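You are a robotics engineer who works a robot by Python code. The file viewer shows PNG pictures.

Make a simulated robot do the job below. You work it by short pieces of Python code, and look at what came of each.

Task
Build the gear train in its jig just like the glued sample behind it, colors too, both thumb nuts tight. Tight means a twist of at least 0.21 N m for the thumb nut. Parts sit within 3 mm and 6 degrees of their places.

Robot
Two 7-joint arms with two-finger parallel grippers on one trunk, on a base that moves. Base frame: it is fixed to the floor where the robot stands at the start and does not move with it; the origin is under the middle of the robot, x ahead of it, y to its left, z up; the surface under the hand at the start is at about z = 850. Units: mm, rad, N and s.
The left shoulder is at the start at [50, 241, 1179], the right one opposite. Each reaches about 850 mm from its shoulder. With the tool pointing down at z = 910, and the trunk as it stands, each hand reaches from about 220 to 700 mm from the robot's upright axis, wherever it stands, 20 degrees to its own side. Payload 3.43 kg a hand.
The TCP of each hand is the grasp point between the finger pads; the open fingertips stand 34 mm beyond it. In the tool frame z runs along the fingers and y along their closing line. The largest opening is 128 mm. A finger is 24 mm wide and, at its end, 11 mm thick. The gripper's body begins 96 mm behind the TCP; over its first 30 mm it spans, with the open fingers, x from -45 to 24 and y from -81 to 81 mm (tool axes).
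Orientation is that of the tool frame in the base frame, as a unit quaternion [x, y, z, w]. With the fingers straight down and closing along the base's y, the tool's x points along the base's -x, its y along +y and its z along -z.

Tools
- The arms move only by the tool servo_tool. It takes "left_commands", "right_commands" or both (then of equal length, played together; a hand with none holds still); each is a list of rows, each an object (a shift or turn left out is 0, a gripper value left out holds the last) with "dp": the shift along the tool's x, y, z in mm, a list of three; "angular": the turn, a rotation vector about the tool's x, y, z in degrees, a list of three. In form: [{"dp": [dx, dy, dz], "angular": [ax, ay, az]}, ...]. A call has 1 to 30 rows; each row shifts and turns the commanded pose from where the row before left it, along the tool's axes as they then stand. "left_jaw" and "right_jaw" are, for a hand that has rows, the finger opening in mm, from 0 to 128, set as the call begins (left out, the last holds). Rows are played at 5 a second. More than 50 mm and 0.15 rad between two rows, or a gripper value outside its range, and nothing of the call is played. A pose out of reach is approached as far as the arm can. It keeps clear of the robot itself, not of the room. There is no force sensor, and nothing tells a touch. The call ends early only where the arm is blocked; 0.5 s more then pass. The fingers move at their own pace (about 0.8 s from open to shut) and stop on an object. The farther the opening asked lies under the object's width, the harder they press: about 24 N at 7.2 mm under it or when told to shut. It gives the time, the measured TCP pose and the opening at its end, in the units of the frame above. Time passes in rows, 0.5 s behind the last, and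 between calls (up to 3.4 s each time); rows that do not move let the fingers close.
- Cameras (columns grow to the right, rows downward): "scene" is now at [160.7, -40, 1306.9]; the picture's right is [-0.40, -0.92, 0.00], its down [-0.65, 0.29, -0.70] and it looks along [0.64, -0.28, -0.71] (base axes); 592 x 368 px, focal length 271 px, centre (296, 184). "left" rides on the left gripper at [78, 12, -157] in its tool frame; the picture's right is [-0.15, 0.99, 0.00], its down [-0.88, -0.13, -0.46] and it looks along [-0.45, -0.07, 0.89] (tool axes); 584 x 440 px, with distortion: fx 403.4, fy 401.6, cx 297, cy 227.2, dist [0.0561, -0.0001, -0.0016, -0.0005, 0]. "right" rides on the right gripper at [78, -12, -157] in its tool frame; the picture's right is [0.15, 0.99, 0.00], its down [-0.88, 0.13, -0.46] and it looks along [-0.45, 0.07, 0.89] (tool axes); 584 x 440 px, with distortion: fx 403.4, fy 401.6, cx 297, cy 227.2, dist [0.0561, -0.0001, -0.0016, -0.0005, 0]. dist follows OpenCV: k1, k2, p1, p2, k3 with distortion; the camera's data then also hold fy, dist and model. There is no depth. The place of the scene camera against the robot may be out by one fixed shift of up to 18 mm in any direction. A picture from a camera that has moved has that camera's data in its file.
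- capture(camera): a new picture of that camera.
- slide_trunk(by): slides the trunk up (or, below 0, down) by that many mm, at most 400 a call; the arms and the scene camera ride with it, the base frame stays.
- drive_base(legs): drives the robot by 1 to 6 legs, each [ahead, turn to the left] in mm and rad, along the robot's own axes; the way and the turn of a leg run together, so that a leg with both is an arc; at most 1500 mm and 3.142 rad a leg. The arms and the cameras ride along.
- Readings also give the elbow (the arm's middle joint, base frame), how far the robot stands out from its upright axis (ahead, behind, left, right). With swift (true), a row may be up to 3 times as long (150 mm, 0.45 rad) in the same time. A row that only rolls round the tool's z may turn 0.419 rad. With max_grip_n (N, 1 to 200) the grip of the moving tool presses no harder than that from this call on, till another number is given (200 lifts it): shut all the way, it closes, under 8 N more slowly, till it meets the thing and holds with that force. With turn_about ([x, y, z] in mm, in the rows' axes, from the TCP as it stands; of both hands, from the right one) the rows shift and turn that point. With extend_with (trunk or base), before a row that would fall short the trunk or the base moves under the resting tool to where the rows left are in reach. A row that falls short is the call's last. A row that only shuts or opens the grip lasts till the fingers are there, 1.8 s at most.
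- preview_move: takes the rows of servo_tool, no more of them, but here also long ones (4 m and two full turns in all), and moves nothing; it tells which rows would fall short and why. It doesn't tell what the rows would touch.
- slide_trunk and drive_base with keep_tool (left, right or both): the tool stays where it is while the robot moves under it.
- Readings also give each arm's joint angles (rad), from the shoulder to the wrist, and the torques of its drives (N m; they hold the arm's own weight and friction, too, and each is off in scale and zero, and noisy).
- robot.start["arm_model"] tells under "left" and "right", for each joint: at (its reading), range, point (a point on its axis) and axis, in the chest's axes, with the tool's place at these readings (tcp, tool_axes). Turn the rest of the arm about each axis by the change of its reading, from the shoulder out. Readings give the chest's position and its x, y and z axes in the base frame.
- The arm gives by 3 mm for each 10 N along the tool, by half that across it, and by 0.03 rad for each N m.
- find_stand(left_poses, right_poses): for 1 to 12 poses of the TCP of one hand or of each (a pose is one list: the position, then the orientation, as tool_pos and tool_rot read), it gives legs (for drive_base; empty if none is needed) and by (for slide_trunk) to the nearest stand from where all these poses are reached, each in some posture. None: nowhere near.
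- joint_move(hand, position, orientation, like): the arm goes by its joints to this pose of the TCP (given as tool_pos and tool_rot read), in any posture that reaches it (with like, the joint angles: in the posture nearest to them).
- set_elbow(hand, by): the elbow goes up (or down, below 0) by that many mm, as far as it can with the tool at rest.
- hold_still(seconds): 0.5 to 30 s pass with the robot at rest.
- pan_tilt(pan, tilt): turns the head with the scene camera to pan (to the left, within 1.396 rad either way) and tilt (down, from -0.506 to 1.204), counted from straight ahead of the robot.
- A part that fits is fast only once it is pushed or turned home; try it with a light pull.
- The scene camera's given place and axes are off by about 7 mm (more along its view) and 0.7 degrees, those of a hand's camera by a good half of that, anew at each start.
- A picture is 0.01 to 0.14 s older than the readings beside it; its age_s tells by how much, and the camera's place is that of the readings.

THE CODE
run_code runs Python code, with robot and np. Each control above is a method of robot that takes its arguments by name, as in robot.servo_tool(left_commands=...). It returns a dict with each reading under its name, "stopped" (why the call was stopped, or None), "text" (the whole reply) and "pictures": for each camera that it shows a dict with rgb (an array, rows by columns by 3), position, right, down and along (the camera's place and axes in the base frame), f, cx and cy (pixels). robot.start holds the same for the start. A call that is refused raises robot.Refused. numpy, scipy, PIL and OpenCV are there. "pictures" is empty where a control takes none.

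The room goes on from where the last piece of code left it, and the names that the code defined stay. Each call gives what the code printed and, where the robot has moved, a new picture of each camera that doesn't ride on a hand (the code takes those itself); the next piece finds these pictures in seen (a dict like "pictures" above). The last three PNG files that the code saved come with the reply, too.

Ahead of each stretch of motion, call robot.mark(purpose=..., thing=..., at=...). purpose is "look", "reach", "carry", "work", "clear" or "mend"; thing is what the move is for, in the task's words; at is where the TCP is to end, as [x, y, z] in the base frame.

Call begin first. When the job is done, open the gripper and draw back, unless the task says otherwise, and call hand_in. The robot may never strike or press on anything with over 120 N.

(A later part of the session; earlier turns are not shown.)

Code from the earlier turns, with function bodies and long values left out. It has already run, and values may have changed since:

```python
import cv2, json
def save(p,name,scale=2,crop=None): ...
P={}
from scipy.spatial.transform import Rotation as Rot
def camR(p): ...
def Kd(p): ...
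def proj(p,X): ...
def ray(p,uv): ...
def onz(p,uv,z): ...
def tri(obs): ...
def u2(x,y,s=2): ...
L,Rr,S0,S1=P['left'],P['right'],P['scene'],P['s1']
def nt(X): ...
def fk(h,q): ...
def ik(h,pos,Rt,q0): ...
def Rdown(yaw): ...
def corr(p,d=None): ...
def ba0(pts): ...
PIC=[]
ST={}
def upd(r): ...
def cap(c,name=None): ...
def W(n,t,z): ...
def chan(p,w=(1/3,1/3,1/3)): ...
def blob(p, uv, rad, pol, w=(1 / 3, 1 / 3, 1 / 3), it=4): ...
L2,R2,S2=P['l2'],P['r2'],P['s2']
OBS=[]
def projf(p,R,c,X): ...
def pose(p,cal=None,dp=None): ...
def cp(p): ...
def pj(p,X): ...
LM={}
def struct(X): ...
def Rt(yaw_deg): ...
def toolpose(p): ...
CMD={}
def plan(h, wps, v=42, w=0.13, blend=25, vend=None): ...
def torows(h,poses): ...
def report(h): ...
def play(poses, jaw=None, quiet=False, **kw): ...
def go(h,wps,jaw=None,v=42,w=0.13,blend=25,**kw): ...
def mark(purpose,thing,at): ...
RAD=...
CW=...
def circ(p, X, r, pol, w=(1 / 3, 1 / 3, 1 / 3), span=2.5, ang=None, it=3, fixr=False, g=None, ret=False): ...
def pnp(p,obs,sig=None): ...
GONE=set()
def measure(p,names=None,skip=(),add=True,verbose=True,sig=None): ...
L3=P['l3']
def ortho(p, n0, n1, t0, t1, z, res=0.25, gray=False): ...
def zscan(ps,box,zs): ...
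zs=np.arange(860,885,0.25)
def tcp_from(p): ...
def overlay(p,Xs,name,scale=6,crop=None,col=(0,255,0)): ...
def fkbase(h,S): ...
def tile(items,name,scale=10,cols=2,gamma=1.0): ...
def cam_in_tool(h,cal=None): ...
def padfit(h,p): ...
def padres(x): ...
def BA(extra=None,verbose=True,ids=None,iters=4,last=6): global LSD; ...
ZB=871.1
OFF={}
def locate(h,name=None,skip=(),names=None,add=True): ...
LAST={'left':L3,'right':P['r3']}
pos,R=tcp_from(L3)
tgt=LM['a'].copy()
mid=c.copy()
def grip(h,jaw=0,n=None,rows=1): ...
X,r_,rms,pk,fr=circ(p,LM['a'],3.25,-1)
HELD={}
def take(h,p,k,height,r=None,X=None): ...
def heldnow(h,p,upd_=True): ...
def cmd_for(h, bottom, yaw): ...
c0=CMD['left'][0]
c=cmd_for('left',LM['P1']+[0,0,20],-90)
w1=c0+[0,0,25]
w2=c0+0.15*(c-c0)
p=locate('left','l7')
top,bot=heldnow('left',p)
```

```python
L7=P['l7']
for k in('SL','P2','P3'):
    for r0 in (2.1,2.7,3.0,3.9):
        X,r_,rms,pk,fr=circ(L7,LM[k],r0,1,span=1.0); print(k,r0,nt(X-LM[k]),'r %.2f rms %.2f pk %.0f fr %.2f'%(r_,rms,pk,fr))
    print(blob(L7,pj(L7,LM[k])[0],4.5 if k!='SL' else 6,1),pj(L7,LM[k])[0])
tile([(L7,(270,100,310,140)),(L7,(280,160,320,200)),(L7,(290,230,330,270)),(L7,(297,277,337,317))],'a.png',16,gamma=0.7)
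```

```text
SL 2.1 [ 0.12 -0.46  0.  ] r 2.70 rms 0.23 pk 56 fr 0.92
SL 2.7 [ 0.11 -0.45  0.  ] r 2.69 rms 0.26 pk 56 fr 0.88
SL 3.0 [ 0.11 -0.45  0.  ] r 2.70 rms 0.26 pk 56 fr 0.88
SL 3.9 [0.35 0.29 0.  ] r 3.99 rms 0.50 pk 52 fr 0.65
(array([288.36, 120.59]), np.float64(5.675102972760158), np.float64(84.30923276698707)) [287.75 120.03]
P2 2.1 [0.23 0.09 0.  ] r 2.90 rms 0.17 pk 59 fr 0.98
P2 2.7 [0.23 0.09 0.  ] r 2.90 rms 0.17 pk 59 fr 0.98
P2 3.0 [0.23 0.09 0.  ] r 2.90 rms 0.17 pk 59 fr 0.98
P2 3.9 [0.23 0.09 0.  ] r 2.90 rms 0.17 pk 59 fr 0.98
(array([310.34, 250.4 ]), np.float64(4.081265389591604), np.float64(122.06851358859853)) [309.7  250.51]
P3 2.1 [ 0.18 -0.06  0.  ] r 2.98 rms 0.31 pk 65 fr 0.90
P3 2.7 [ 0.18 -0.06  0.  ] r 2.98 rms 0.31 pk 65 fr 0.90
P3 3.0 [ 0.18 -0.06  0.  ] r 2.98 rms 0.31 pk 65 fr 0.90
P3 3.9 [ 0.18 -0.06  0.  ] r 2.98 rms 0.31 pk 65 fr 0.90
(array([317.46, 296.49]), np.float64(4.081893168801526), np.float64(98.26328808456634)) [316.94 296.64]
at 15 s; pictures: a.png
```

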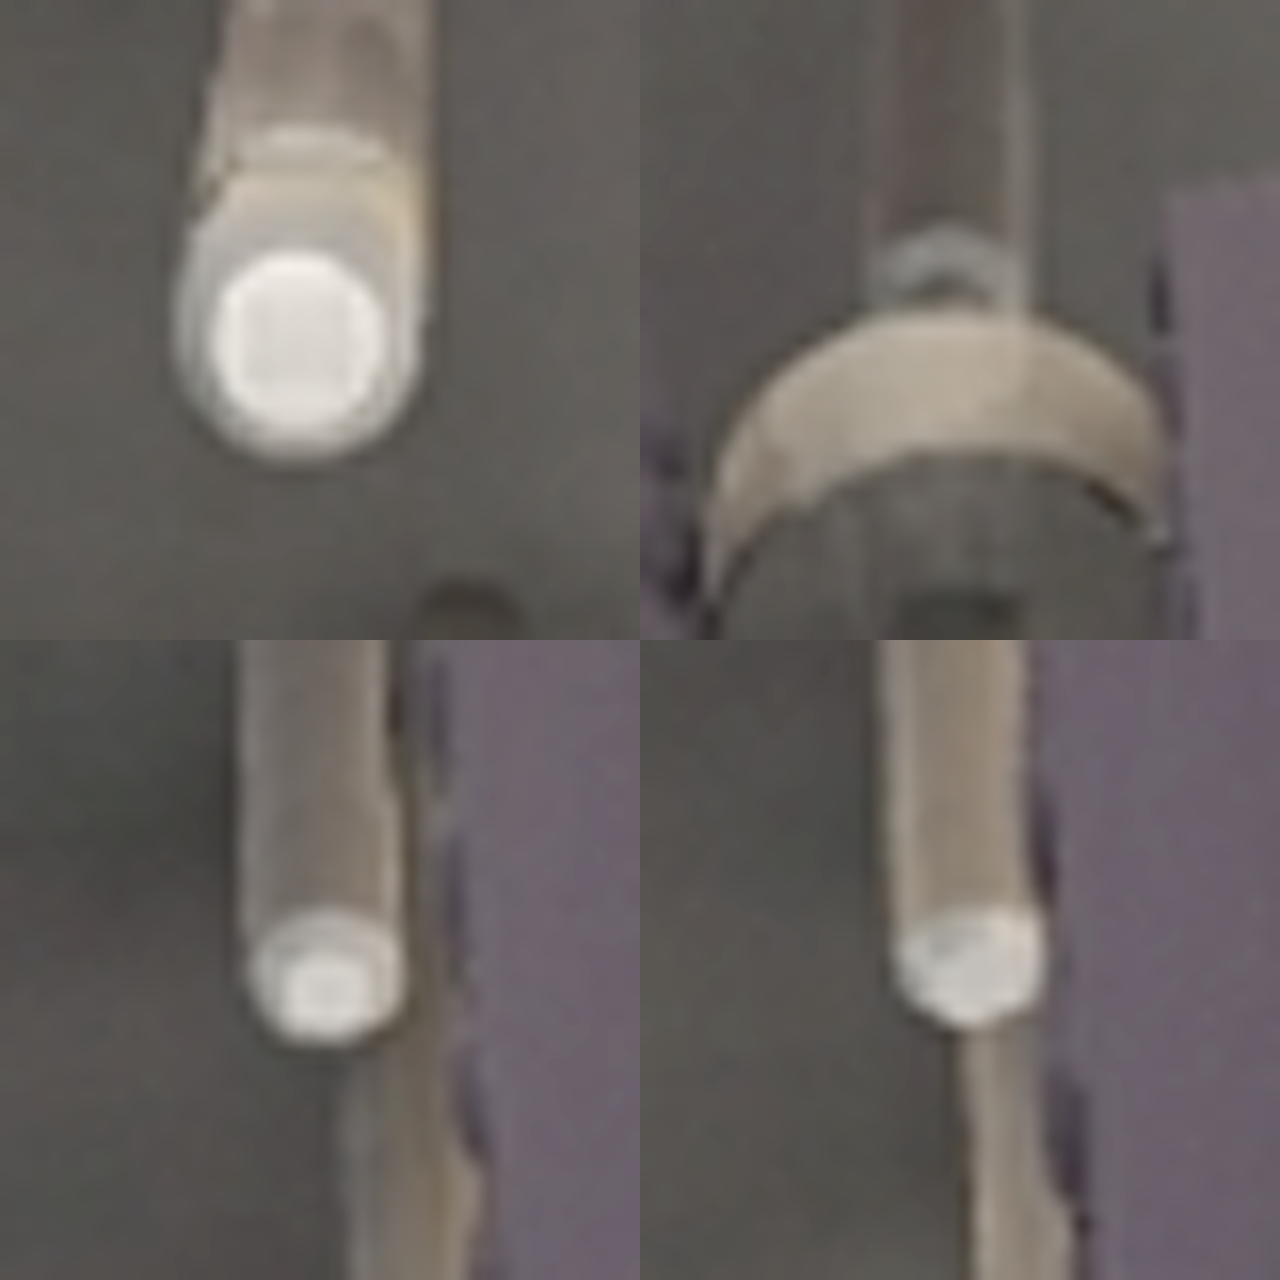

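```python
for i in range(1,8): RAD['P%d'%i]=2.92
RAD['SL']=RAD['SR']=2.7
def occmask(p,w,held=None):
    R,c=cam_in_tool(p['cam']); m=np.zeros((440,584),np.uint8)
    def hull(X):
        u=projf(p,R,c,np.array(X,float)); cv2.fillConvexPoly(m,cv2.convexHull(np.round(u).astype(np.int32)),1)
    for s in(-1,1):
        hull([[x,s*(w/2+y),z] for x in(-12,12) for y,z in((0,34),(10,34),(11,0),(0,0))])
        hull([[x,s*(w/2+y),z] for x in(-12,12) for y,z in((0,2),(17,2),(21,-30),(0,-30))])
        hull([[x,s*(w/2+y),z] for x in(-12,12) for y,z in((0,-30),(21,-30),(21,-85),(0,-85))])
    cv2.fillConvexPoly(m,np.array([[0,374],[584,311],[584,440],[0,440]] if p['cam']=='left' else [[0,299],[584,366],[584,440],[0,440]],np.int32),1)
    if held is not None:
        a=np.linspace(0,6.28,24); rr=held.get('R',8)
        if held['k']=='bar': hull([held['top']+[x,y,z] for x in(-160,160) for y in(-13,13) for z in (0,held['H'])])
        else: hull([held['top']+held['ax']*z+[rr*np.cos(t),rr*np.sin(t),0] for t in a for z in(0,held['H'])])
    return cv2.distanceTransform(1-m,cv2.DIST_L2,3)
def visible(p,w,held=None):
    D=occmask(p,w,held); out=[]; R,c=pose(p)
    for k in LM:
        if k not in RAD or k in GONE: continue
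        d=(LM[k]-c)@R[2]
        if d<50: continue
        u=pj(p,LM[k])[0]
        if 0<=u[0]<583 and 0<=u[1]<439 and D[int(u[1]),int(u[0])]>RAD[k]*403/d+1.5: out.append(k)
    return out
def struct(X):
    r=[]
    def same(ks,s):
        ks=[k for k in ks if k in X]
        if len(ks)>1:
            z=np.array([X[k][2] for k in ks]); r.extend((z-z.mean())/s)
    same(['P%d'%i for i in range(1,8)],0.05); same(['SL','SR'],0.05); same(['H%d'%i for i in range(9)],0.05); same(['a','b'],0.2)
    same(['green','orange','purple','teal','blue','yellow'],0.1); same(['nut1','nut2'],0.1); same(['pil1','pil2'],0.1)
    S_=np.array([0,36,84,120,156,192,228,264,300.])/300
    pn=['SL']+['P%d'%i for i in range(1,8)]+['SR']
    for i in range(1,8):
        r.extend((X[pn[i]]-(X['SL']+S_[i]*(X['SR']-X['SL'])))[:2]/0.05)
        r.extend((X['H%d'%i]-(X['H0']+S_[i]*(X['H8']-X['H0'])))[:2]/0.05)
    r.append((np.linalg.norm(X['SR']-X['SL'])-np.linalg.norm(X['H8']-X['H0']))/0.05)
    return r
measure(L7,names=[k for k in visible(L7,15,HELD['left']) if k!='red']+['P2','P3'])
OBS[:]=[o for o in OBS if not(o[0]==L7['id'] and o[1]=='P4')]
BA(struct,last=6)
for k in LM: print(k,nt(LM[k]),end='; ')
print()
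print(np.linalg.norm(LM['SR']-LM['SL']),cam_in_tool('left')[1])
print(zscan([L,L2],(420,490,210,320),zs))
GONE.discard('a'); take('left',P['l6'],'a',LM['a'][2]-ZB); GONE.add('a')
top,bot=heldnow('left',L7,False); print(nt(bot-LM['P1']))
```

```text
pic 13 d [ 0.58 -1.64  1.22] [-0.97 -0.79  1.58] H0(r4.36 0.2,-0.0) H1(r3.53 0.0,0.1) H2(r3.54 -0.1,0.1) H3(r3.52 0.1,-0.1) H4(r3.51 -0.0,-0.0) P2(r2.89 -0.0,0.3) b(r3.22 0.1,-0.1) f(r3.18 -0.1,-0.0) g(r3.24 -0.2,-0.3) P2(r2.89 -0.0,0.3) P3(r2.98 0.0,0.1)
scene [ -4.52   0.91 -20.42] [-0.57  0.36 -0.65] sd [1.27 1.47 1.06] [0.16 0.14 0.13]
left [-0.46 -0.4  -0.81] [-0.01  0.27  0.15] sd [0.35 0.37 0.47] [0.1  0.09 0.09]
right [-1.89  1.59  2.58] [0.17 0.12 0.11] sd [0.51 0.51 0.48] [0.13 0.12 0.1 ]
pic 6 scene 14 rms 0.33 [-0.69  0.75 -0.07] [1.37 1.26 0.9 ] []
pic 7 left 13 rms 0.17 [0.45 0.6  0.92] [-0.69  0.25 -1.24] []
pic 10 left 8 rms 0.02 [ 0.47 -0.47  0.65] [-0.19 -0.28 -0.13] []
pic 11 left 8 rms 0.03 [-0.61 -0.3  -0.15] [-1.34  0.9  -0.47] []
pic 12 left 9 rms 0.03 [-0.61 -0.37 -0.21] [-1.12  0.72 -0.53] []
pic 13 left 12 rms 0.04 [ 0.78 -0.76  0.9 ] [-0.62 -0.47  1.46] []
H0 [531.62 170.75 891.72]; H1 [531.63 134.9  891.71]; H2 [531.63  87.12 891.7 ]; H3 [531.64  51.27 891.71]; H4 [531.62  15.4  891.71]; H5 [531.62 -20.45 891.71]; H6 [531.64 -56.3  891.72]; H7 [531.63 -92.16 891.71]; H8 [ 531.64 -128.    891.71]; P1 [457.07 135.27 970.59]; P2 [457.05  87.47 970.59]; P3 [457.03  51.64 970.59]; P4 [457.    15.78 970.59]; P5 [456.98 -20.07 970.59]; P6 [456.96 -55.92 970.59]; P7 [456.94 -91.77 970.59]; SL [457.1  171.13 983.56]; SR [ 456.92 -127.62  983.56]; a [562.11 165.7  883.26]; b [586.55 161.72 883.29]; blue [ 686.49 -118.39  894.09]; c [586.68 209.65 901.02]; d [586.62 257.57 919.07]; e [513.17 271.45 892.25]; f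 [586.41  18.31 910.51]; g [586.51 113.95 928.29]; green [686.97 300.6  894.1 ]; nut1 [ 441.88 -212.91  884.02]; nut2 [ 441.92 -268.03  884.02]; orange [686.58 216.61 894.09]; pil1 [ 521.11 -212.53  952.56]; pil2 [ 520.67 -267.03  952.56]; purple [686.38 132.82 894.09]; red [686.16 -34.65 889.45]; teal [686.5   49.55 894.09]; yellow [ 686.66 -202.24  894.1 ]; 
298.75071188727634 [  78.78   11.65 -157.54]
(np.float64(870.75), np.float64(0.9866699679944461))
  held a [-0.09  0.02 25.17] moved [ 0.02 -0.03  0.  ]
  held shift in tool [ 0.04 -0.14 -0.  ] r 3.36 rms 0.77 pk 11 fr 0.60
[ 0.17 -0.36 21.34]
at 15 s; pictures: none, as the robot has not moved
```

```python
ZB=870.7; HELD['left']['H']=LM['a'][2]-ZB
def zscan2(ps,box,zs,w=(1,-1,0)):
    out=[]
    for z in zs:
        I=[ortho(p,*box,z,0.25).astype(float)@np.array(w) for p in ps]
        out.append(np.corrcoef(I[0].ravel(),I[1].ravel())[0,1])
    return zs[int(np.argmax(out))],np.max(out)
print(zscan2([L2,L7],(419,432,115,155),np.arange(870,895,.25)),zscan2([R2,L7],(419,432,115,155),np.arange(870,895,.25)))
def locate(h,name=None,skip=(),extra=(),add=True):
    p=cap(h,name); last=LAST.get(h)
    if last is not None and 'd' in last: p['d']=0.5*last['d']
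    p['w']=ST[h+'_width']
    names=sorted(set(visible(p,p['w'],HELD.get(h)))|set(extra))
    obs=measure(p,names=names,skip=tuple(skip)+('red',),add=add,sig=np.r_[[1.0]*3,[.002]*3]) if names else []; LAST[h]=p
    pos,R=tcp_from(p); p['cmd']=(CMD[h][0].copy(),CMD[h][1].copy())
    OFF[h]=(pos-CMD[h][0],R@CMD[h][1].T)
    print('  true tcp',nt(pos),'true-cmd',nt(OFF[h][0]),1000*nt(Rot.from_matrix(OFF[h][1]).as_rotvec()),'n obs',len(obs))
    return p
top,bot=heldnow('left',L7,False)
d=LM['P1']+[0,0,4]-bot; c=CMD['left'][0]+d
mark('carry','short spacer onto pin 1',c-[0,0,90])
go('left',[(c,Rt(-90))],v=15)
p=locate('left','l8',extra=['P2']); top,bot=heldnow('left',p,False); print(nt(bot-LM['P1']))
overlay(p,[LM[k] for k in LM if k[0] in 'PS']+[top,bot],'a.png',7,(210,80,390,280))
```

```text
(np.float64(884.25), np.float64(0.9933178504562187)) (np.float64(884.0), np.float64(0.983351377011885))
  held shift in tool [ 0.04 -0.14 -0.  ] r 3.36 rms 0.77 pk 11 fr 0.60
left t 16.2 tcp [ 457.2   135.83 1011.  ] -cmd [-0.29 -1.12  0.07] rot err mrad [ 7.21 -0.29 -1.25] w 15.0 elbow [ 421.21  434.63 1224.2 ] q [1.742, 0.62, -1.51, 2.11, 1.772, -1.641, -0.068] tq [8.8, 1.21, 6.94, -0.46, -0.13, 0.01, -0.01] chest z 1177.6 out [416.0, 280.0, 464.0, 499.0]
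pic 14 d [ 1.99 -0.05  0.97] [-0.48 -1.91  1.08] H0(r4.36 0.0,0.0) H1(r3.53 0.0,0.1) H2(r3.50 -0.0,0.1) H3(r3.54 0.1,-0.0) H4(r3.52 0.1,0.0) P2(r2.80 -0.3,0.0) b(r3.22 0.0,-0.0) f(r3.19 -0.1,-0.1) g(r3.25 0.0,-0.1)
  true tcp [ 457.11  135.52 1011.6 ] true-cmd [-0.38 -1.44  0.66] [ 3.06 -1.31  0.73] n obs 9
  held shift in tool [-0.24 -0.07 -0.  ] r 3.11 rms 0.67 pk 10 fr 0.67
[0.07 0.28 3.28]
at 16 s; pictures: scene, a.png
```

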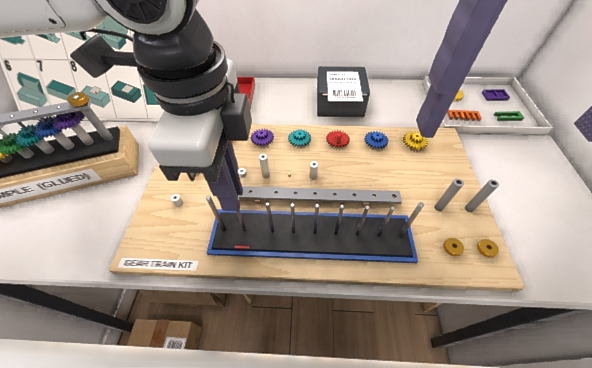

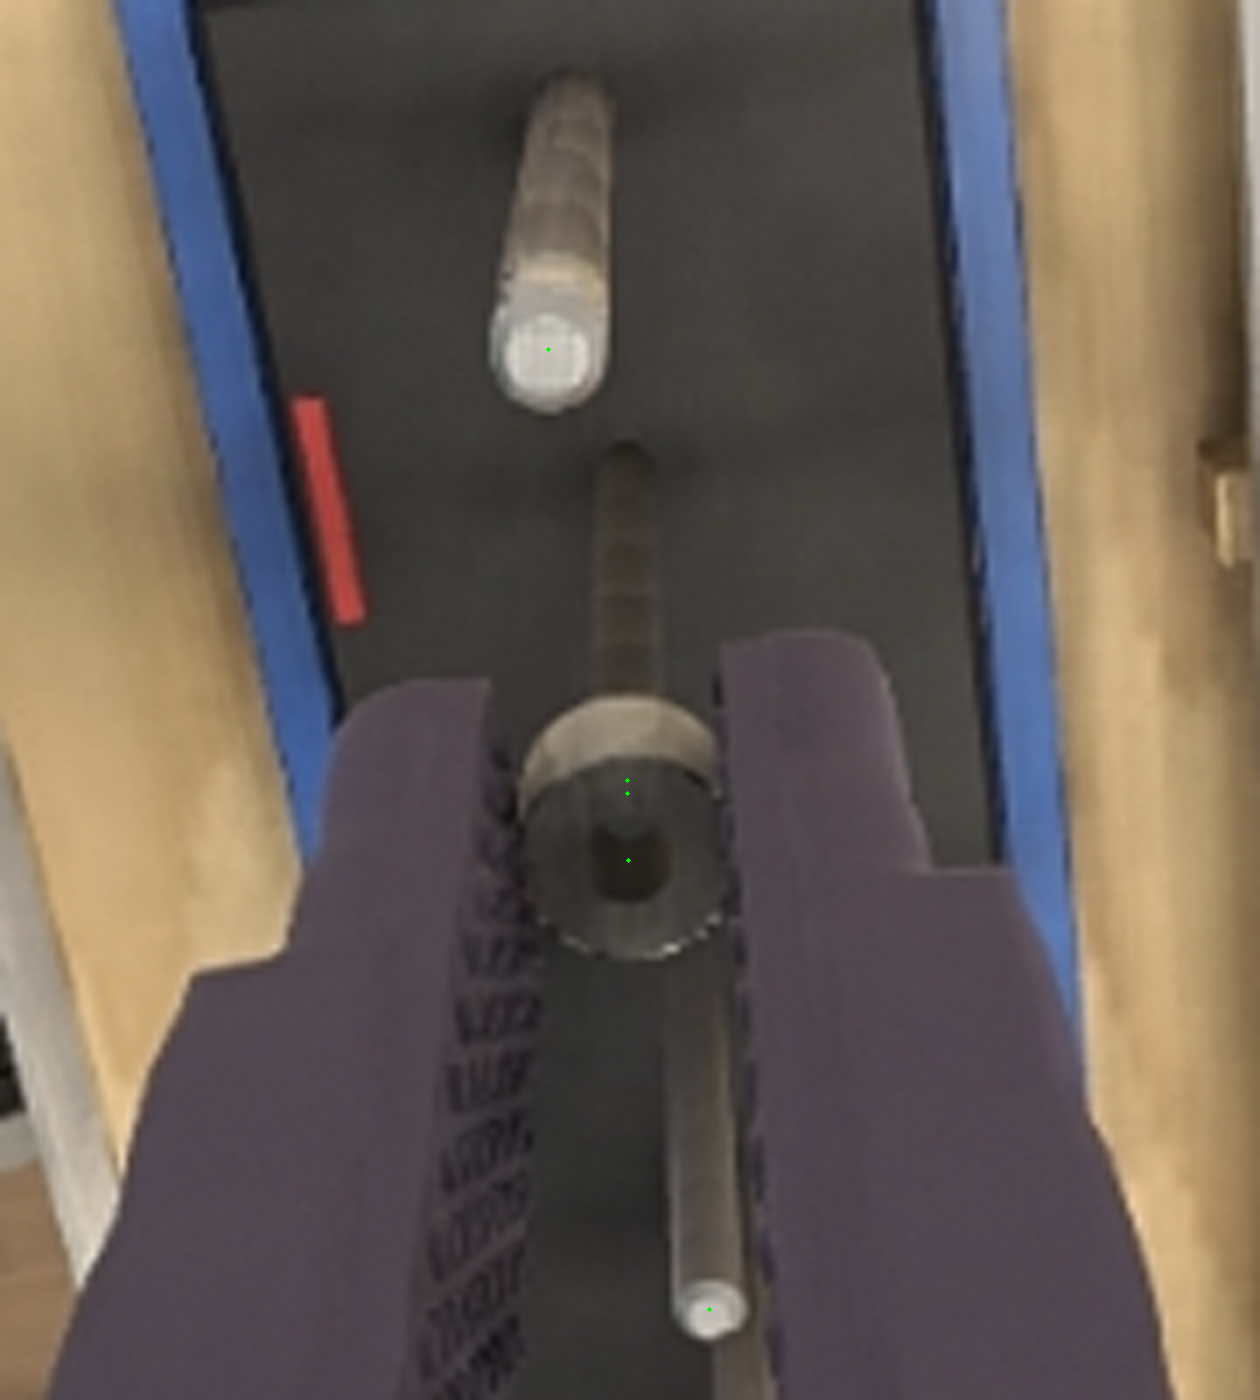

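```python
ZP=883.8
d=LM['P1']+[0,0,-14]-bot; c=CMD['left'][0]+d
go('left',[(c,Rt(-90))],v=5)
p=locate('left','l9',extra=['P2']); top,bot=heldnow('left',p,False); print(nt(bot-LM['P1']))
overlay(p,[LM[k] for k in LM if k[0] in 'PS']+[top,bot],'a.png',7,(210,110,390,280))
```

```text
left t 17.6 tcp [456.92 135.42 993.9 ] -cmd [-0.51 -1.25  0.25] rot err mrad [ 6.03 -1.91 -2.43] w 15.0 elbow [ 420.38  434.58 1213.5 ] q [1.709, 0.62, -1.534, 2.121, 1.726, -1.616, -0.063] tq [8.9, 1.61, 7.01, -0.46, -0.19, -0.03, -0.03] chest z 1177.6 out [416.0, 280.0, 463.0, 499.0]
pic 15 d [0.78 0.24 0.22] [-2.89  0.5  -0.11] H0(r4.38 0.0,0.0) H1(r3.56 0.0,0.1) H2(r3.53 0.0,0.1) H3(r3.52 0.1,-0.0) H4(r3.51 0.1,-0.0) P2(r2.97 0.1,0.4) SL(r2.66 -0.1,-1.1) b(r3.26 0.0,0.0) f(r3.26 -0.1,-0.0) g(r3.26 -0.1,-0.1)
  true tcp [457.48 134.92 994.29] true-cmd [ 0.06 -1.76  0.63] [ 2.52 -0.82  0.26] n obs 10
  held shift in tool [-0.71 -0.1  -0.  ] r 3.10 rms 0.75 pk 7 fr 0.48
[  0.42  -0.34 -14.03]
at 18 s; pictures: scene, a.png
```

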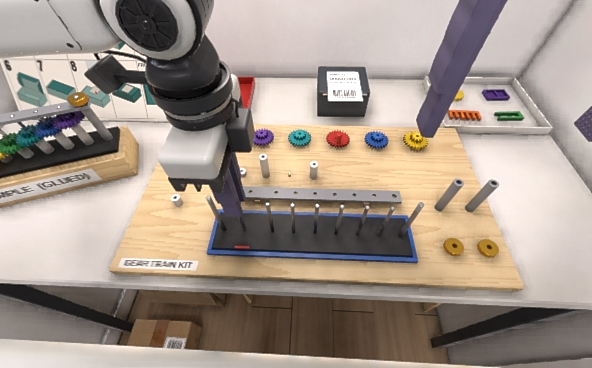

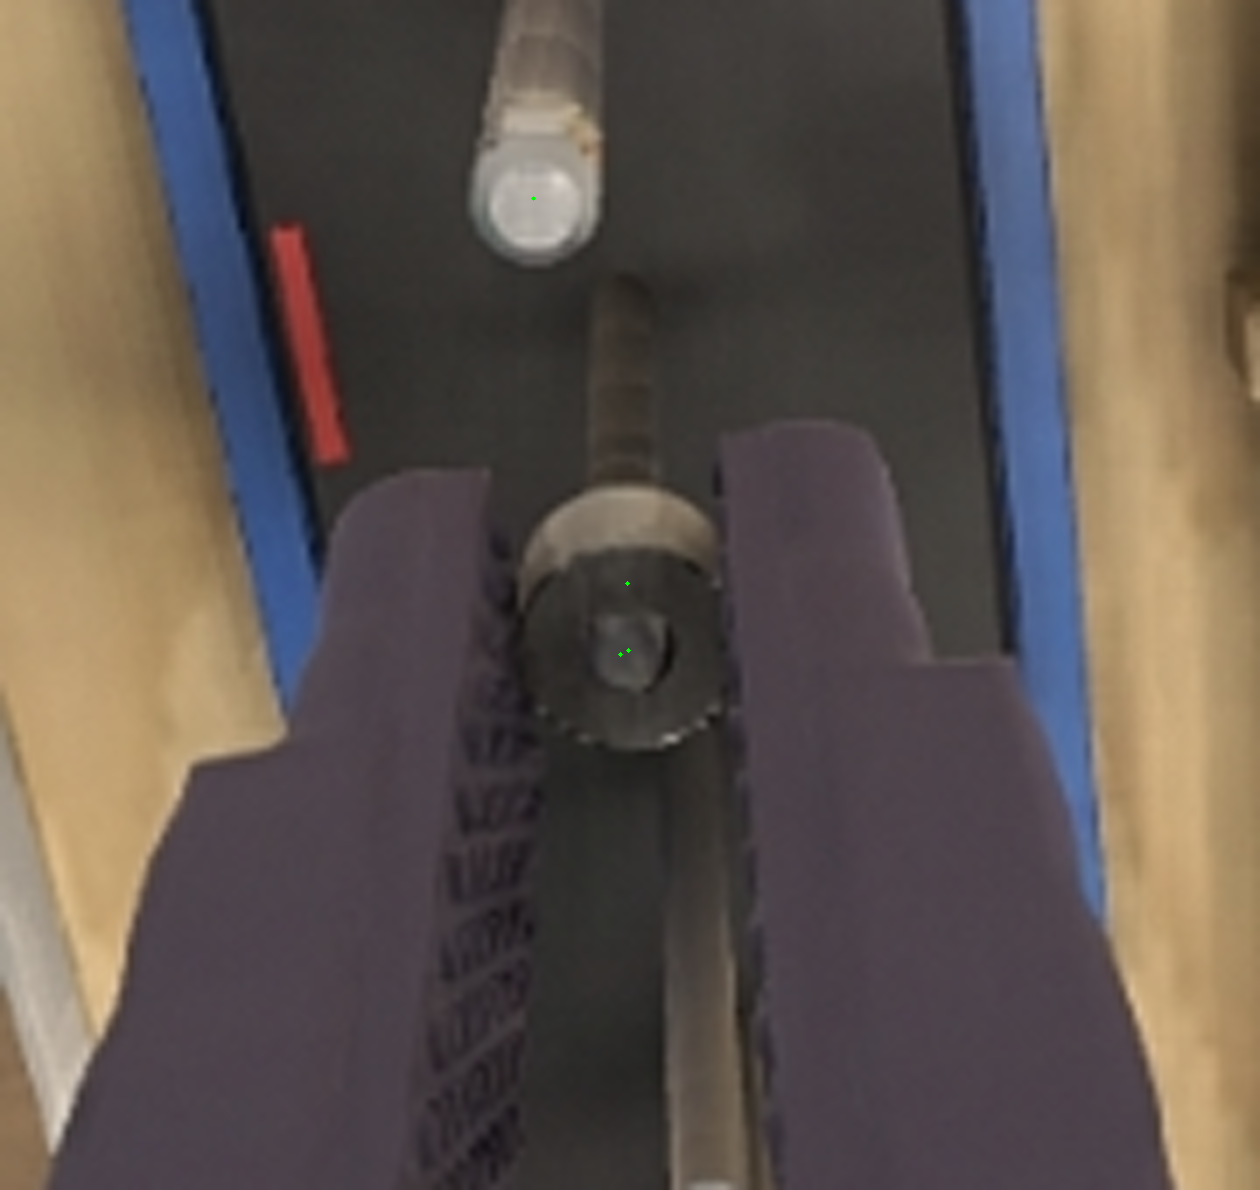

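```python
tg=LM['P1'].copy(); tg[2]=ZP+0.4; d=tg-bot; d[:2]*=0.6; c=CMD['left'][0]+d
go('left',[(c,Rt(-90))],v=18)
p=locate('left','l10',skip=['SL']); top,bot=heldnow('left',p,False); print(nt(bot-tg))
overlay(p,[top,bot],'a.png',4,(160,60,440,330))
```

```text
left t 19.2 tcp [456.89 136.47 922.7 ] -cmd [-0.28 -0.41  1.41] rot err mrad [ 1.62 -1.18 -1.25] w 15.0 elbow [ 421.13  432.93 1177.9 ] q [1.583, 0.623, -1.655, 2.135, 1.539, -1.504, -0.056] tq [8.96, 1.08, 7.1, -0.05, -0.21, -0.39, 0.03] chest z 1178.1 out [416.0, 280.0, 465.0, 499.0]
pic 16 d [ 2.05  0.33 -0.2 ] [-0.11 -0.2   0.57] H0(r4.40 0.0,-0.0) H1(r3.58 -0.0,-0.0) H2(r3.57 0.0,0.0) H3(r3.59 0.0,-0.0) b(r3.29 -0.0,0.0)
  true tcp [457.31 135.07 923.22] true-cmd [ 0.13 -1.81  1.93] [2.35 1.1  0.61] n obs 5
  held shift in tool [-0.06 -0.06 -0.  ] r 2.57 rms 0.78 pk 7 fr 0.54
[ 0.17 -0.2   1.3 ]
at 19 s; pictures: scene, a.png
```

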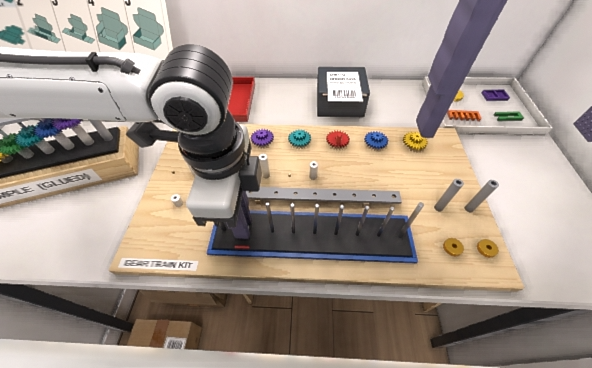

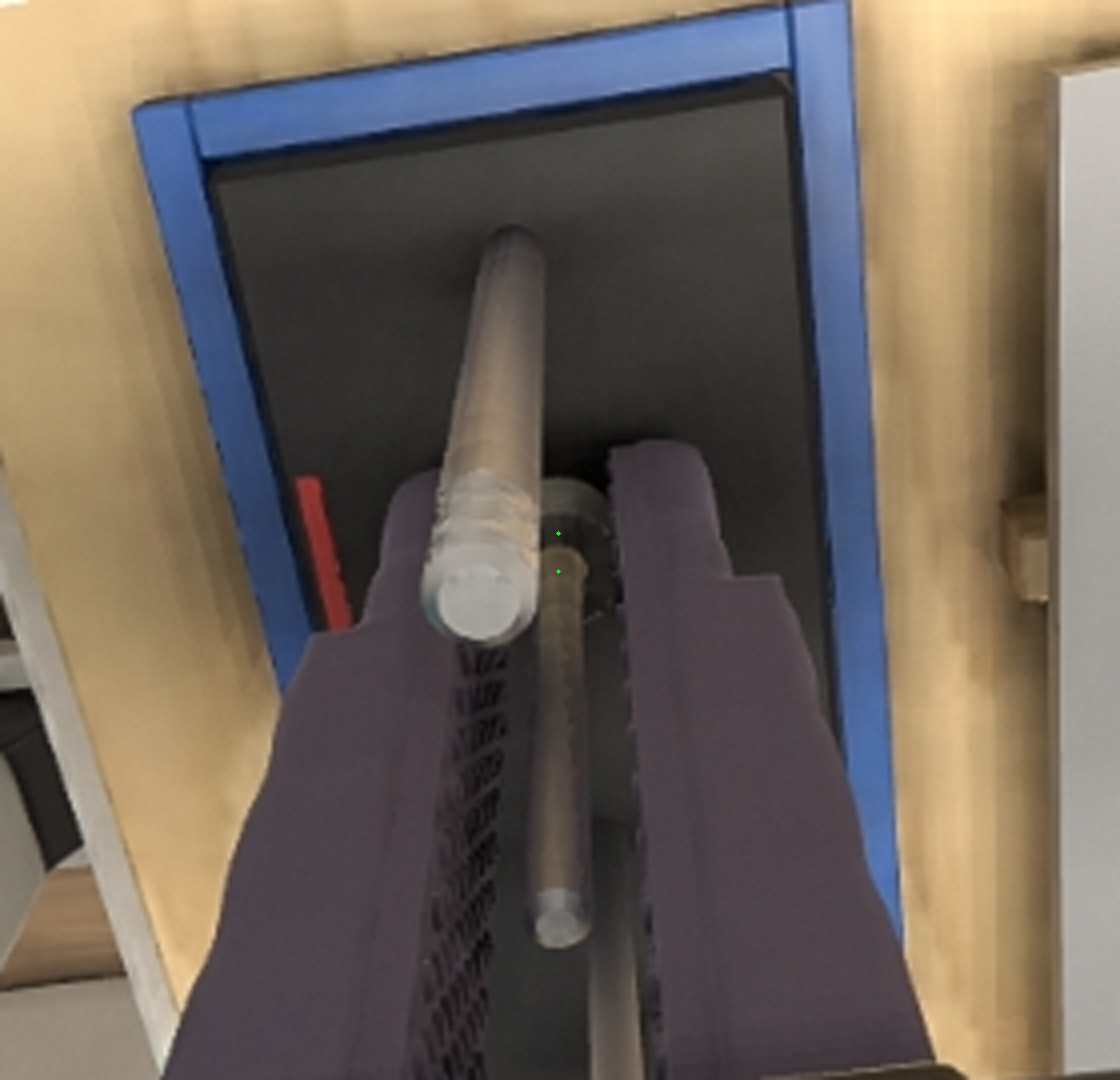

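```python
print([ (z,nt(onz(cp(P['l10']),(287.8,116.3),z)-LM['SL'])[:2]) for z in (880,882,884,886)])
ZSAFE=1030
def release(h,jaw,thing):
    mark('clear',thing,CMD[h][0]); grip(h,jaw); HELD.pop(h,None)
def approach(h,k,ztcp,yaw,jaw,thing,pre=7,zup=ZSAFE,name=None,via=None):
    tg=LM[k].copy(); tg[2]=ztcp; c=tg-OFF[h][0]+[0,0,pre]; c0,R0=CMD[h]
    mark('reach',thing,tg)
    w1=c0.copy(); w1[2]=max(c0[2],zup+8); w2=c.copy(); w2[:2]+=0.08*(c0-c)[:2]; w2[2]=zup; w3=c+[0,0,30]
    wps=([(w1,R0)] if w1[2]>c0[2]+1 else [])+(via or [])+[(w2,Rt(yaw)),(w3,Rt(yaw)),(c,Rt(yaw))]
    go(h,wps,jaw=jaw,v=42,blend=20)
    p=locate(h,name); return tg,p
release('left',28,'short spacer on pin 1')
tg,p=approach('left','b',ZB+3.5+34,-90,28,'short spacer for the orange gear')
print(nt(tg)); save(p,'left.png',2)
```

```text
[(880, array([0.13, 2.32])), (882, array([0.25, 2.72])), (884, array([0.37, 3.12])), (886, array([0.49, 3.52]))]
left t 19.9 tcp [456.96 136.59 922.7 ] -cmd [-0.22 -0.28  1.41] rot err mrad [2.79 0.44 0.37] w 28.0 elbow [ 421.13  432.93 1177.9 ] q [1.583, 0.621, -1.653, 2.135, 1.539, -1.504, -0.054] tq [9.55, 0.55, 7.23, 0.53, -0.04, -0.06, 0.01] chest z 1178.1 out [416.0, 280.0, 465.0, 499.0]
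left t 22.5 tcp [588.42 162.7  912.9 ] -cmd [ 2.01 -0.84 -0.37] rot err mrad [ 2.79  0.44 -1.25] w 28.0 elbow [ 430.72  416.69 1175.2 ] q [1.555, 0.56, -1.641, 1.639, 1.55, -1.497, -0.489] tq [11.68, 1.78, 7.82, 0.84, -0.09, 0.0, 0.03] chest z 1179.0 out [547.0, 280.0, 451.0, 499.0]
pic 17 d [1.29 0.09 1.51] [1.26 2.64 0.46] H0(r4.39 -0.1,0.3) b(r3.30 -0.0,0.0) c(r3.35 0.1,-0.1) orange(r3.31 0.1,0.0) purple(r3.29 -0.2,-0.2)
  true tcp [588.11 161.53 914.8 ] true-cmd [ 1.7  -2.    1.53] [5.14 2.4  0.13] n obs 5
[586.55 161.72 908.2 ]
at 23 s; pictures: scene, left.png
```

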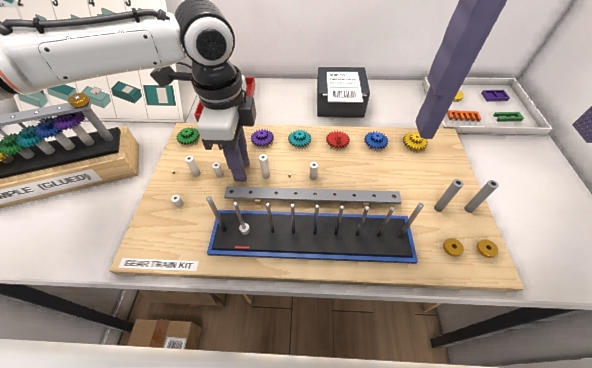

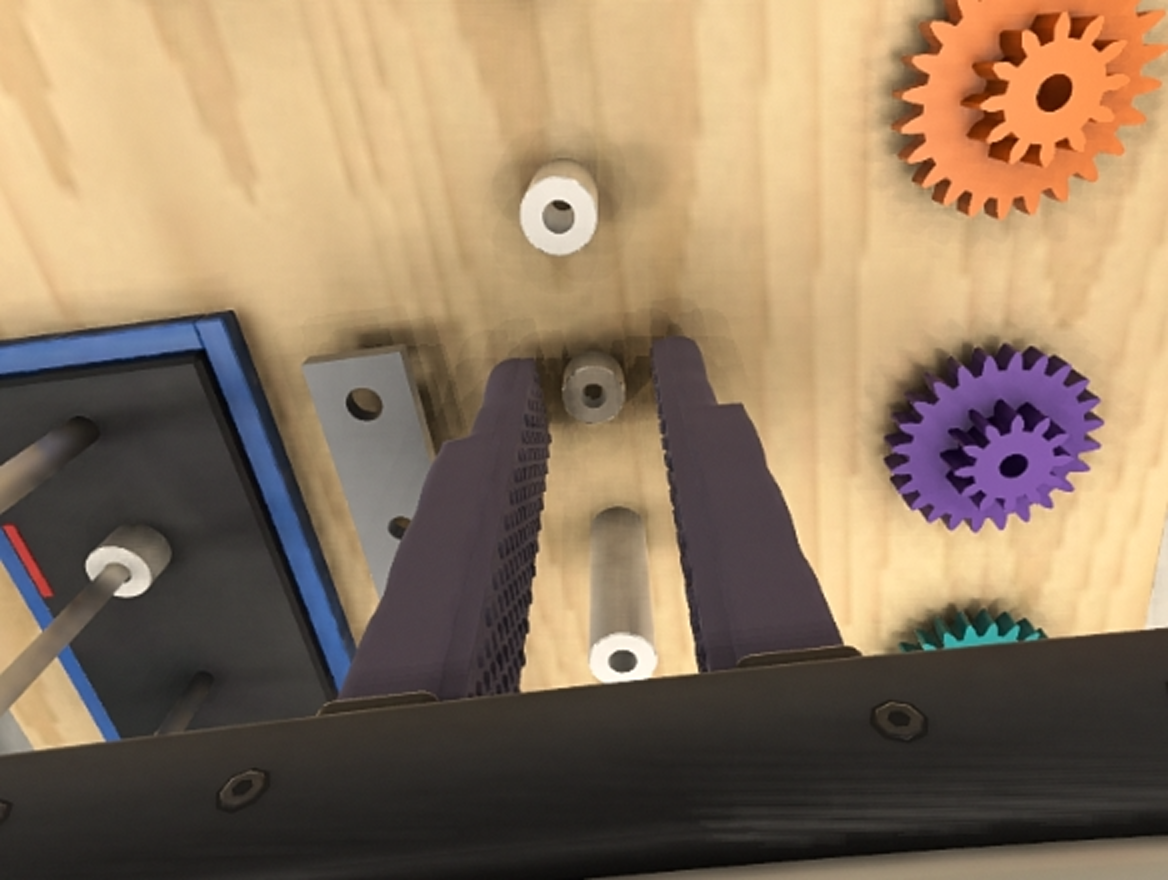

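```python
def finish_grip(h,k,tg,yaw,force,height=None,R=8):
    c=tg-OFF[h][0]; go(h,[(c,Rt(yaw))],v=12)
    grip(h,0,force); GONE.add(k)
    p=locate(h); 
    X,r_,rms,pk,fr=circ(p,LM[k],RAD[k],-1,CW.get(k,(1/3,1/3,1/3))); print('  hole r %.2f rms %.2f pk %.0f fr %.2f'%(r_,rms,pk,fr))
    take(h,p,k,LM[k][2]-ZB if height is None else height,X=X if fr>0.7 else LM[k]); HELD[h]['R']=R; HELD[h]['pic']=p
    return p
def carry(h,pin,yaw,thing,gap=5,extra=(),clear=992,lift=22,skip=(),v=38):
    c0,R0=CMD[h]; c=cmd_for(h,LM[pin]+[0,0,gap],yaw); hi=cmd_for(h,np.r_[LM[pin][:2],max(clear,LM[pin][2]+gap+14)],yaw)
    mark('carry',thing,c)
    w1=c0+[0,0,lift]; w2=c0+0.2*(hi-c0); w2[2]=hi[2]-3
    Rm=R0@Rot.from_rotvec(0.45*Rot.from_matrix(R0.T@Rt(yaw)).as_rotvec()).as_matrix()
    pl=plan(h,[(w1,R0),(w2,Rm),(hi,Rt(yaw)),(c,Rt(yaw))],v=v,blend=18)
    play({h:pl})
    p=locate(h,extra=extra,skip=skip); top,bot=heldnow(h,p,False); print('  bottom-pin',nt(bot-LM[pin]))
    return p,bot
def showheld(h,p,name='a.png',scale=5,crop=(180,90,420,300)):
    pos,R=tcp_from(p); H_=HELD[h]; top=pos+R@H_['top']; bot=top+R@H_['ax']*H_['H']; a=np.linspace(0,2*np.pi,20,endpoint=False)
    ring=lambda X,r: [X+r*np.array([np.cos(t),np.sin(t),0]) for t in a]
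    overlay(p,[LM[k] for k in LM if k[0] in 'PS']+[top,bot]+ring(bot,H_['R'])+ring(top,RAD[H_['k']]),name,scale,crop)
p=finish_grip('left','b',tg,-90,15); showheld('left',p,'b.png')
assert 13<ST['left_width']<17
p,bot=carry('left','P2',-90,'short spacer to pin 2',extra=['P3'])
showheld('left',p)
```

```text
left t 23.2 tcp [586.22 163.66 907.6 ] -cmd [ 1.37 -0.06  0.93] rot err mrad [ 2.79  0.44 -1.25] w 28.0 elbow [ 430.55  419.79 1168.1 ] q [1.543, 0.567, -1.644, 1.651, 1.538, -1.487, -0.482] tq [11.31, 1.81, 7.88, 0.73, -0.1, -0.01, 0.01] chest z 1178.9 out [544.0, 280.0, 453.0, 499.0]
left t 24.2 tcp [586.72 163.72 907.5 ] -cmd [1.88 0.   0.83] rot err mrad [ 3.24 -2.35  0.37] w 15.2 elbow [ 427.51  419.12 1167.5 ] q [1.543, 0.567, -1.644, 1.651, 1.536, -1.487, -0.482] tq [11.19, 1.09, 7.9, 0.25, 0.03, -0.1, -0.04] chest z 1178.9 out [544.0, 280.0, 453.0, 499.0]
pic 18 d [ 0.96 -0.05  0.39] [1.16 2.32 0.29] H0(r4.43 -0.0,0.3) c(r3.36 0.1,-0.1) orange(r3.32 0.1,0.0) purple(r3.29 -0.2,-0.1)
  true tcp [585.88 162.57 908.31] true-cmd [ 1.03 -1.15  1.64] [ 4.58  1.47 -0.25] n obs 4
  hole r 2.85 rms 0.99 pk 28 fr 0.54
  held b [-0.96  0.7  25.02] moved [0. 0. 0.]
left t 26.5 tcp [ 456.07   90.46 1011.6 ] -cmd [0.77 0.82 0.04] rot err mrad [ 3.24 -2.35  0.37] w 15.2 elbow [ 442.53  390.04 1231.1 ] q [1.737, 0.466, -1.515, 2.033, 1.759, -1.623, 0.007] tq [9.3, 1.95, 7.42, -0.54, -0.06, -0.04, -0.05] chest z 1180.4 out [415.0, 280.0, 418.0, 500.0]
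pic 19 d [0.47 0.5  0.47] [-2.12 -1.69  0.12] H1(r3.56 0.0,0.1) H2(r3.54 0.1,0.0) H3(r3.53 0.1,-0.0) H4(r3.51 0.0,0.0) H5(r3.52 0.1,-0.0) H6(r3.45 0.2,-0.1) P1(r2.52 -0.8,0.3) P3(r2.96 0.1,0.0) SL(r2.69 0.1,-0.8) f(r3.22 -0.1,-0.0) g(r3.27 -0.1,0.1)
  true tcp [ 456.43   90.3  1013.05] true-cmd [1.13 0.65 1.49] [ 1.82 -3.49  0.8 ] n obs 11
  held shift in tool [-0.44 -0.63 -0.  ] r 2.98 rms 0.51 pk 10 fr 0.81
  bottom-pin [0.23 1.87 4.85]
at 26 s; pictures: scene, b.png, a.png
```

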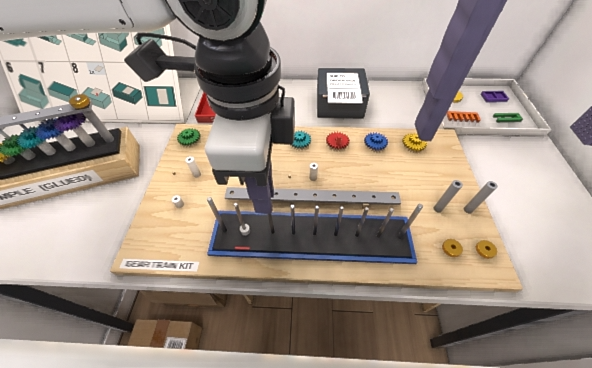

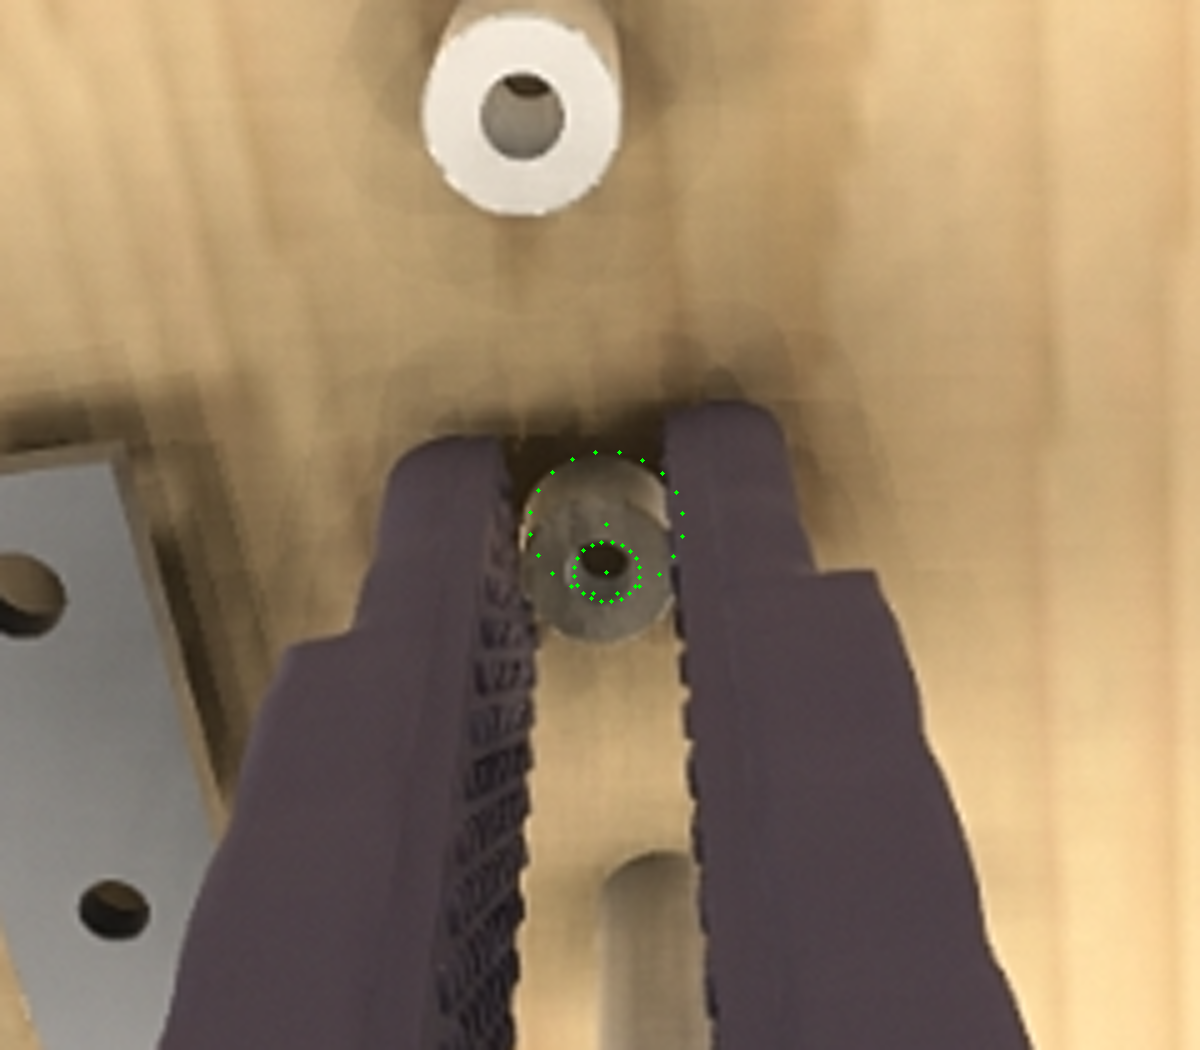

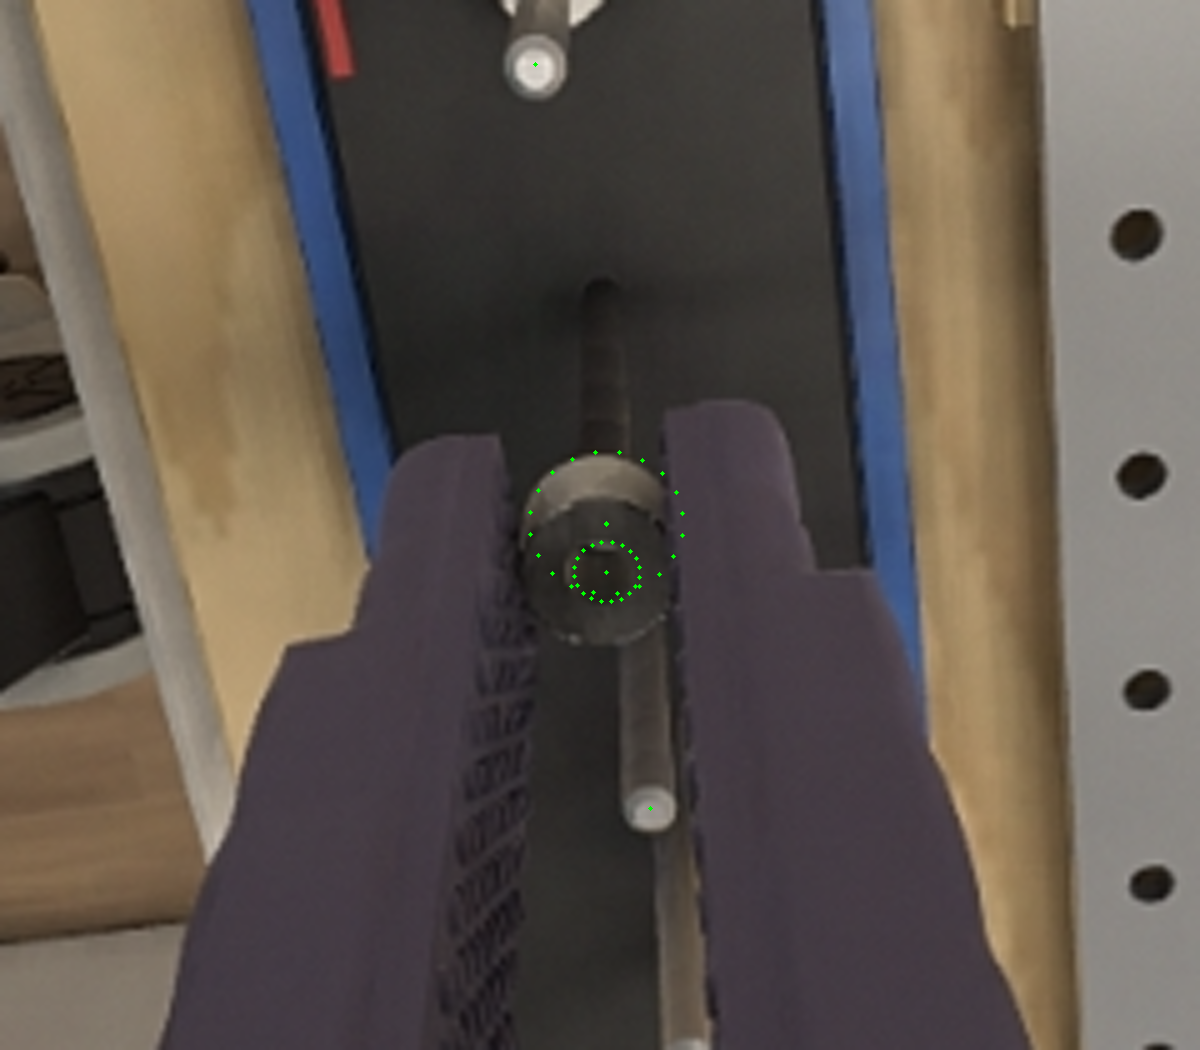

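```python
def pinfit(p,k):
    # outer rim of the tip cone against the dark plate: far half only, fixed radius
    R,c=pose(p); v=(LM[k]-c)[:2]; a0=np.arctan2(v[1],v[0]); tilt=np.degrees(np.arctan2(np.linalg.norm(v),c[2]-LM[k][2]))
    if k[0]=='S': return circ(p,LM[k],2.7,1,span=1.0)
    if tilt>24: return circ(p,LM[k],2.92,1,span=1.0)
    return circ(p,LM[k],2.95,1,span=0.75,ang=a0+np.linspace(-1.9,1.9,36),fixr=True)
def addpins(p,ks=None,verbose=True):
    D=occmask(p,p.get('w',15),p.get('held')); R,c=pose(p); out=[]
    for k in ks or [k for k in LM if k[0] in 'PS' and k not in GONE]:
        u=pj(p,LM[k])[0]; d=(LM[k]-c)@R[2]
        if not(d>50 and 10<u[0]<574 and 10<u[1]<430) or (ks is None and D[int(u[1]),int(u[0])]<4): continue
        X,r_,rms,pk,fr=pinfit(p,k)
        ok=rms<0.33 and fr>0.85 and pk>20 and abs(r_-RAD[k])<0.2
        if verbose: print('   ',p['id'],k,nt(X-LM[k])[:2],'r %.2f rms %.2f pk %.0f fr %.2f'%(r_,rms,pk,fr),ok)
        if ok: out.append([p['id'],k,pj(p,X)[0],0.25])
    OBS[:]=[o for o in OBS if not(o[0]==p['id'] and o[1][0] in 'PS')]+out
    return out
for i,ks in ((13,['SL','P2','P3']),(14,['SL','P2']),(15,['SL','P2']),(16,['SL']),(19,['SL','P1','P3'])): addpins(PIC[i],ks)
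for o in OBS:
    if o[0]<7 and o[1][0] in 'PS': o[3]=max(o[3],0.7)
BA(struct,last=8)
for k in ('SL','P1','P2','P7','H0','H8'): print(k,nt(LM[k]),end='; ')
def arcfit(h,p):
    H_=HELD[h]; pos,R=tcp_from(p); top=pos+R@H_['top']; bot=top+R@H_['ax']*H_['H']; a0=np.arctan2(R[1,0],R[0,0]); out=[]
    for X,aa in((bot,a0),(top,a0+np.pi)):
        best=None
        for pol in(1,-1):
            f=circ(p,X,H_['R'],pol,ang=aa+np.linspace(-0.85,0.85,24),fixr=True,span=2.5)
            if best is None or f[3]>best[3]: best=f
        out.append(best); print('   arc shift',R.T@(best[0]-X),'rms %.2f pk %.0f fr %.2f'%best[2:])
    return [R.T@(f[0]-X) for f,X in zip(out,(bot,top))]
print()
pg=HELD['left']['pic']; take('left',pg,'b',LM['b'][2]-ZB,X=LM['b']); HELD['left'].update(R=7.95,pic=pg); HELD['left']['top'][1]=0
arcfit('left',pg); arcfit('left',PIC[19]); top,bot=heldnow('left',PIC[19],False); print(nt(bot-LM['P2']))
```

```text
13 SL [-0.11 -0.58] r 2.70 rms 0.25 pk 56 fr 0.90 True
    13 P2 [0.01 0.01] r 2.90 rms 0.17 pk 59 fr 0.98 True
    13 P3 [-0.05  0.07] r 2.99 rms 0.31 pk 65 fr 0.90 True
    14 SL [-0.19 -0.46] r 2.71 rms 0.24 pk 37 fr 0.92 True
    14 P2 [ 0.17 -0.01] r 2.80 rms 0.36 pk 59 fr 0.83 False
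    15 SL [-0.02 -0.45] r 2.66 rms 0.15 pk 38 fr 0.85 True
    15 P2 [-0.01  0.28] r 2.96 rms 0.33 pk 53 fr 0.94 True
    16 SL [ 0.11 -0.89] r 2.70 rms 0.17 pk 35 fr 0.62 False
    19 SL [-0.1  -0.27] r 2.69 rms 0.13 pk 78 fr 1.00 True
    19 P1 [-0.04 -0.05] r 2.95 rms 0.33 pk 48 fr 0.83 False
    19 P3 [-0.04  0.02] r 2.97 rms 0.17 pk 54 fr 0.98 True
scene [ -4.37   1.75 -20.71] [-0.65  0.41 -0.66] sd [1.31 1.51 1.07] [0.16 0.14 0.13]
left [-0.47 -0.61 -1.25] [0.05 0.25 0.15] sd [0.3  0.28 0.44] [0.07 0.08 0.08]
right [-2.27  1.44  2.66] [0.2  0.03 0.1 ] sd [0.5  0.5  0.48] [0.13 0.12 0.1 ]
pic 12 left 9 rms 0.03 [-0.99 -0.28 -0.28] [-1.21  1.05 -0.82] []
pic 13 left 12 rms 0.05 [ 0.26 -0.69  0.65] [-0.56  0.32  0.84] []
pic 14 left 9 rms 0.04 [ 1.54 -0.09  0.72] [-0.14 -0.65  0.6 ] []
pic 15 left 10 rms 0.07 [0.17 0.11 0.05] [-1.8   0.99 -0.17] []
pic 16 left 5 rms 0.03 [ 1.4   0.28 -0.42] [ 0.33 -0.63 -0.01] []
pic 17 left 5 rms 0.04 [ 0.31 -0.18  1.19] [0.39 0.66 0.9 ] []
pic 18 left 4 rms 0.01 [-0.   -0.35  0.08] [-0.01  0.06  0.78] []
pic 19 left 10 rms 0.05 [-0.06  0.41  0.17] [-1.23 -1.03 -0.21] []
SL [456.57 171.02 984.44]; P1 [456.55 135.2  970.46]; P2 [456.52  87.46 970.45]; P7 [456.39 -91.64 970.46]; H0 [531.   170.92 892.13]; H8 [ 530.92 -127.57  892.13]; 
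  held b [-0.45  0.82 24.05] moved [0. 0. 0.]
   arc shift [-0.62 -0.02 -0.  ] rms 0.11 pk 19 fr 0.96
   arc shift [ 0.51 -0.    0.  ] rms 0.33 pk 17 fr 0.83
   arc shift [-0.63  0.01 -0.  ] rms 0.11 pk 56 fr 1.00
   arc shift [-0.19  0.07 -0.  ] rms 0.32 pk 17 fr 0.92
  held shift in tool [-0.49  0.18 -0.  ] r 2.97 rms 0.51 pk 10 fr 0.81
[-0.52  2.35  4.99]
at 26 s; pictures: none, as the robot has not moved
```

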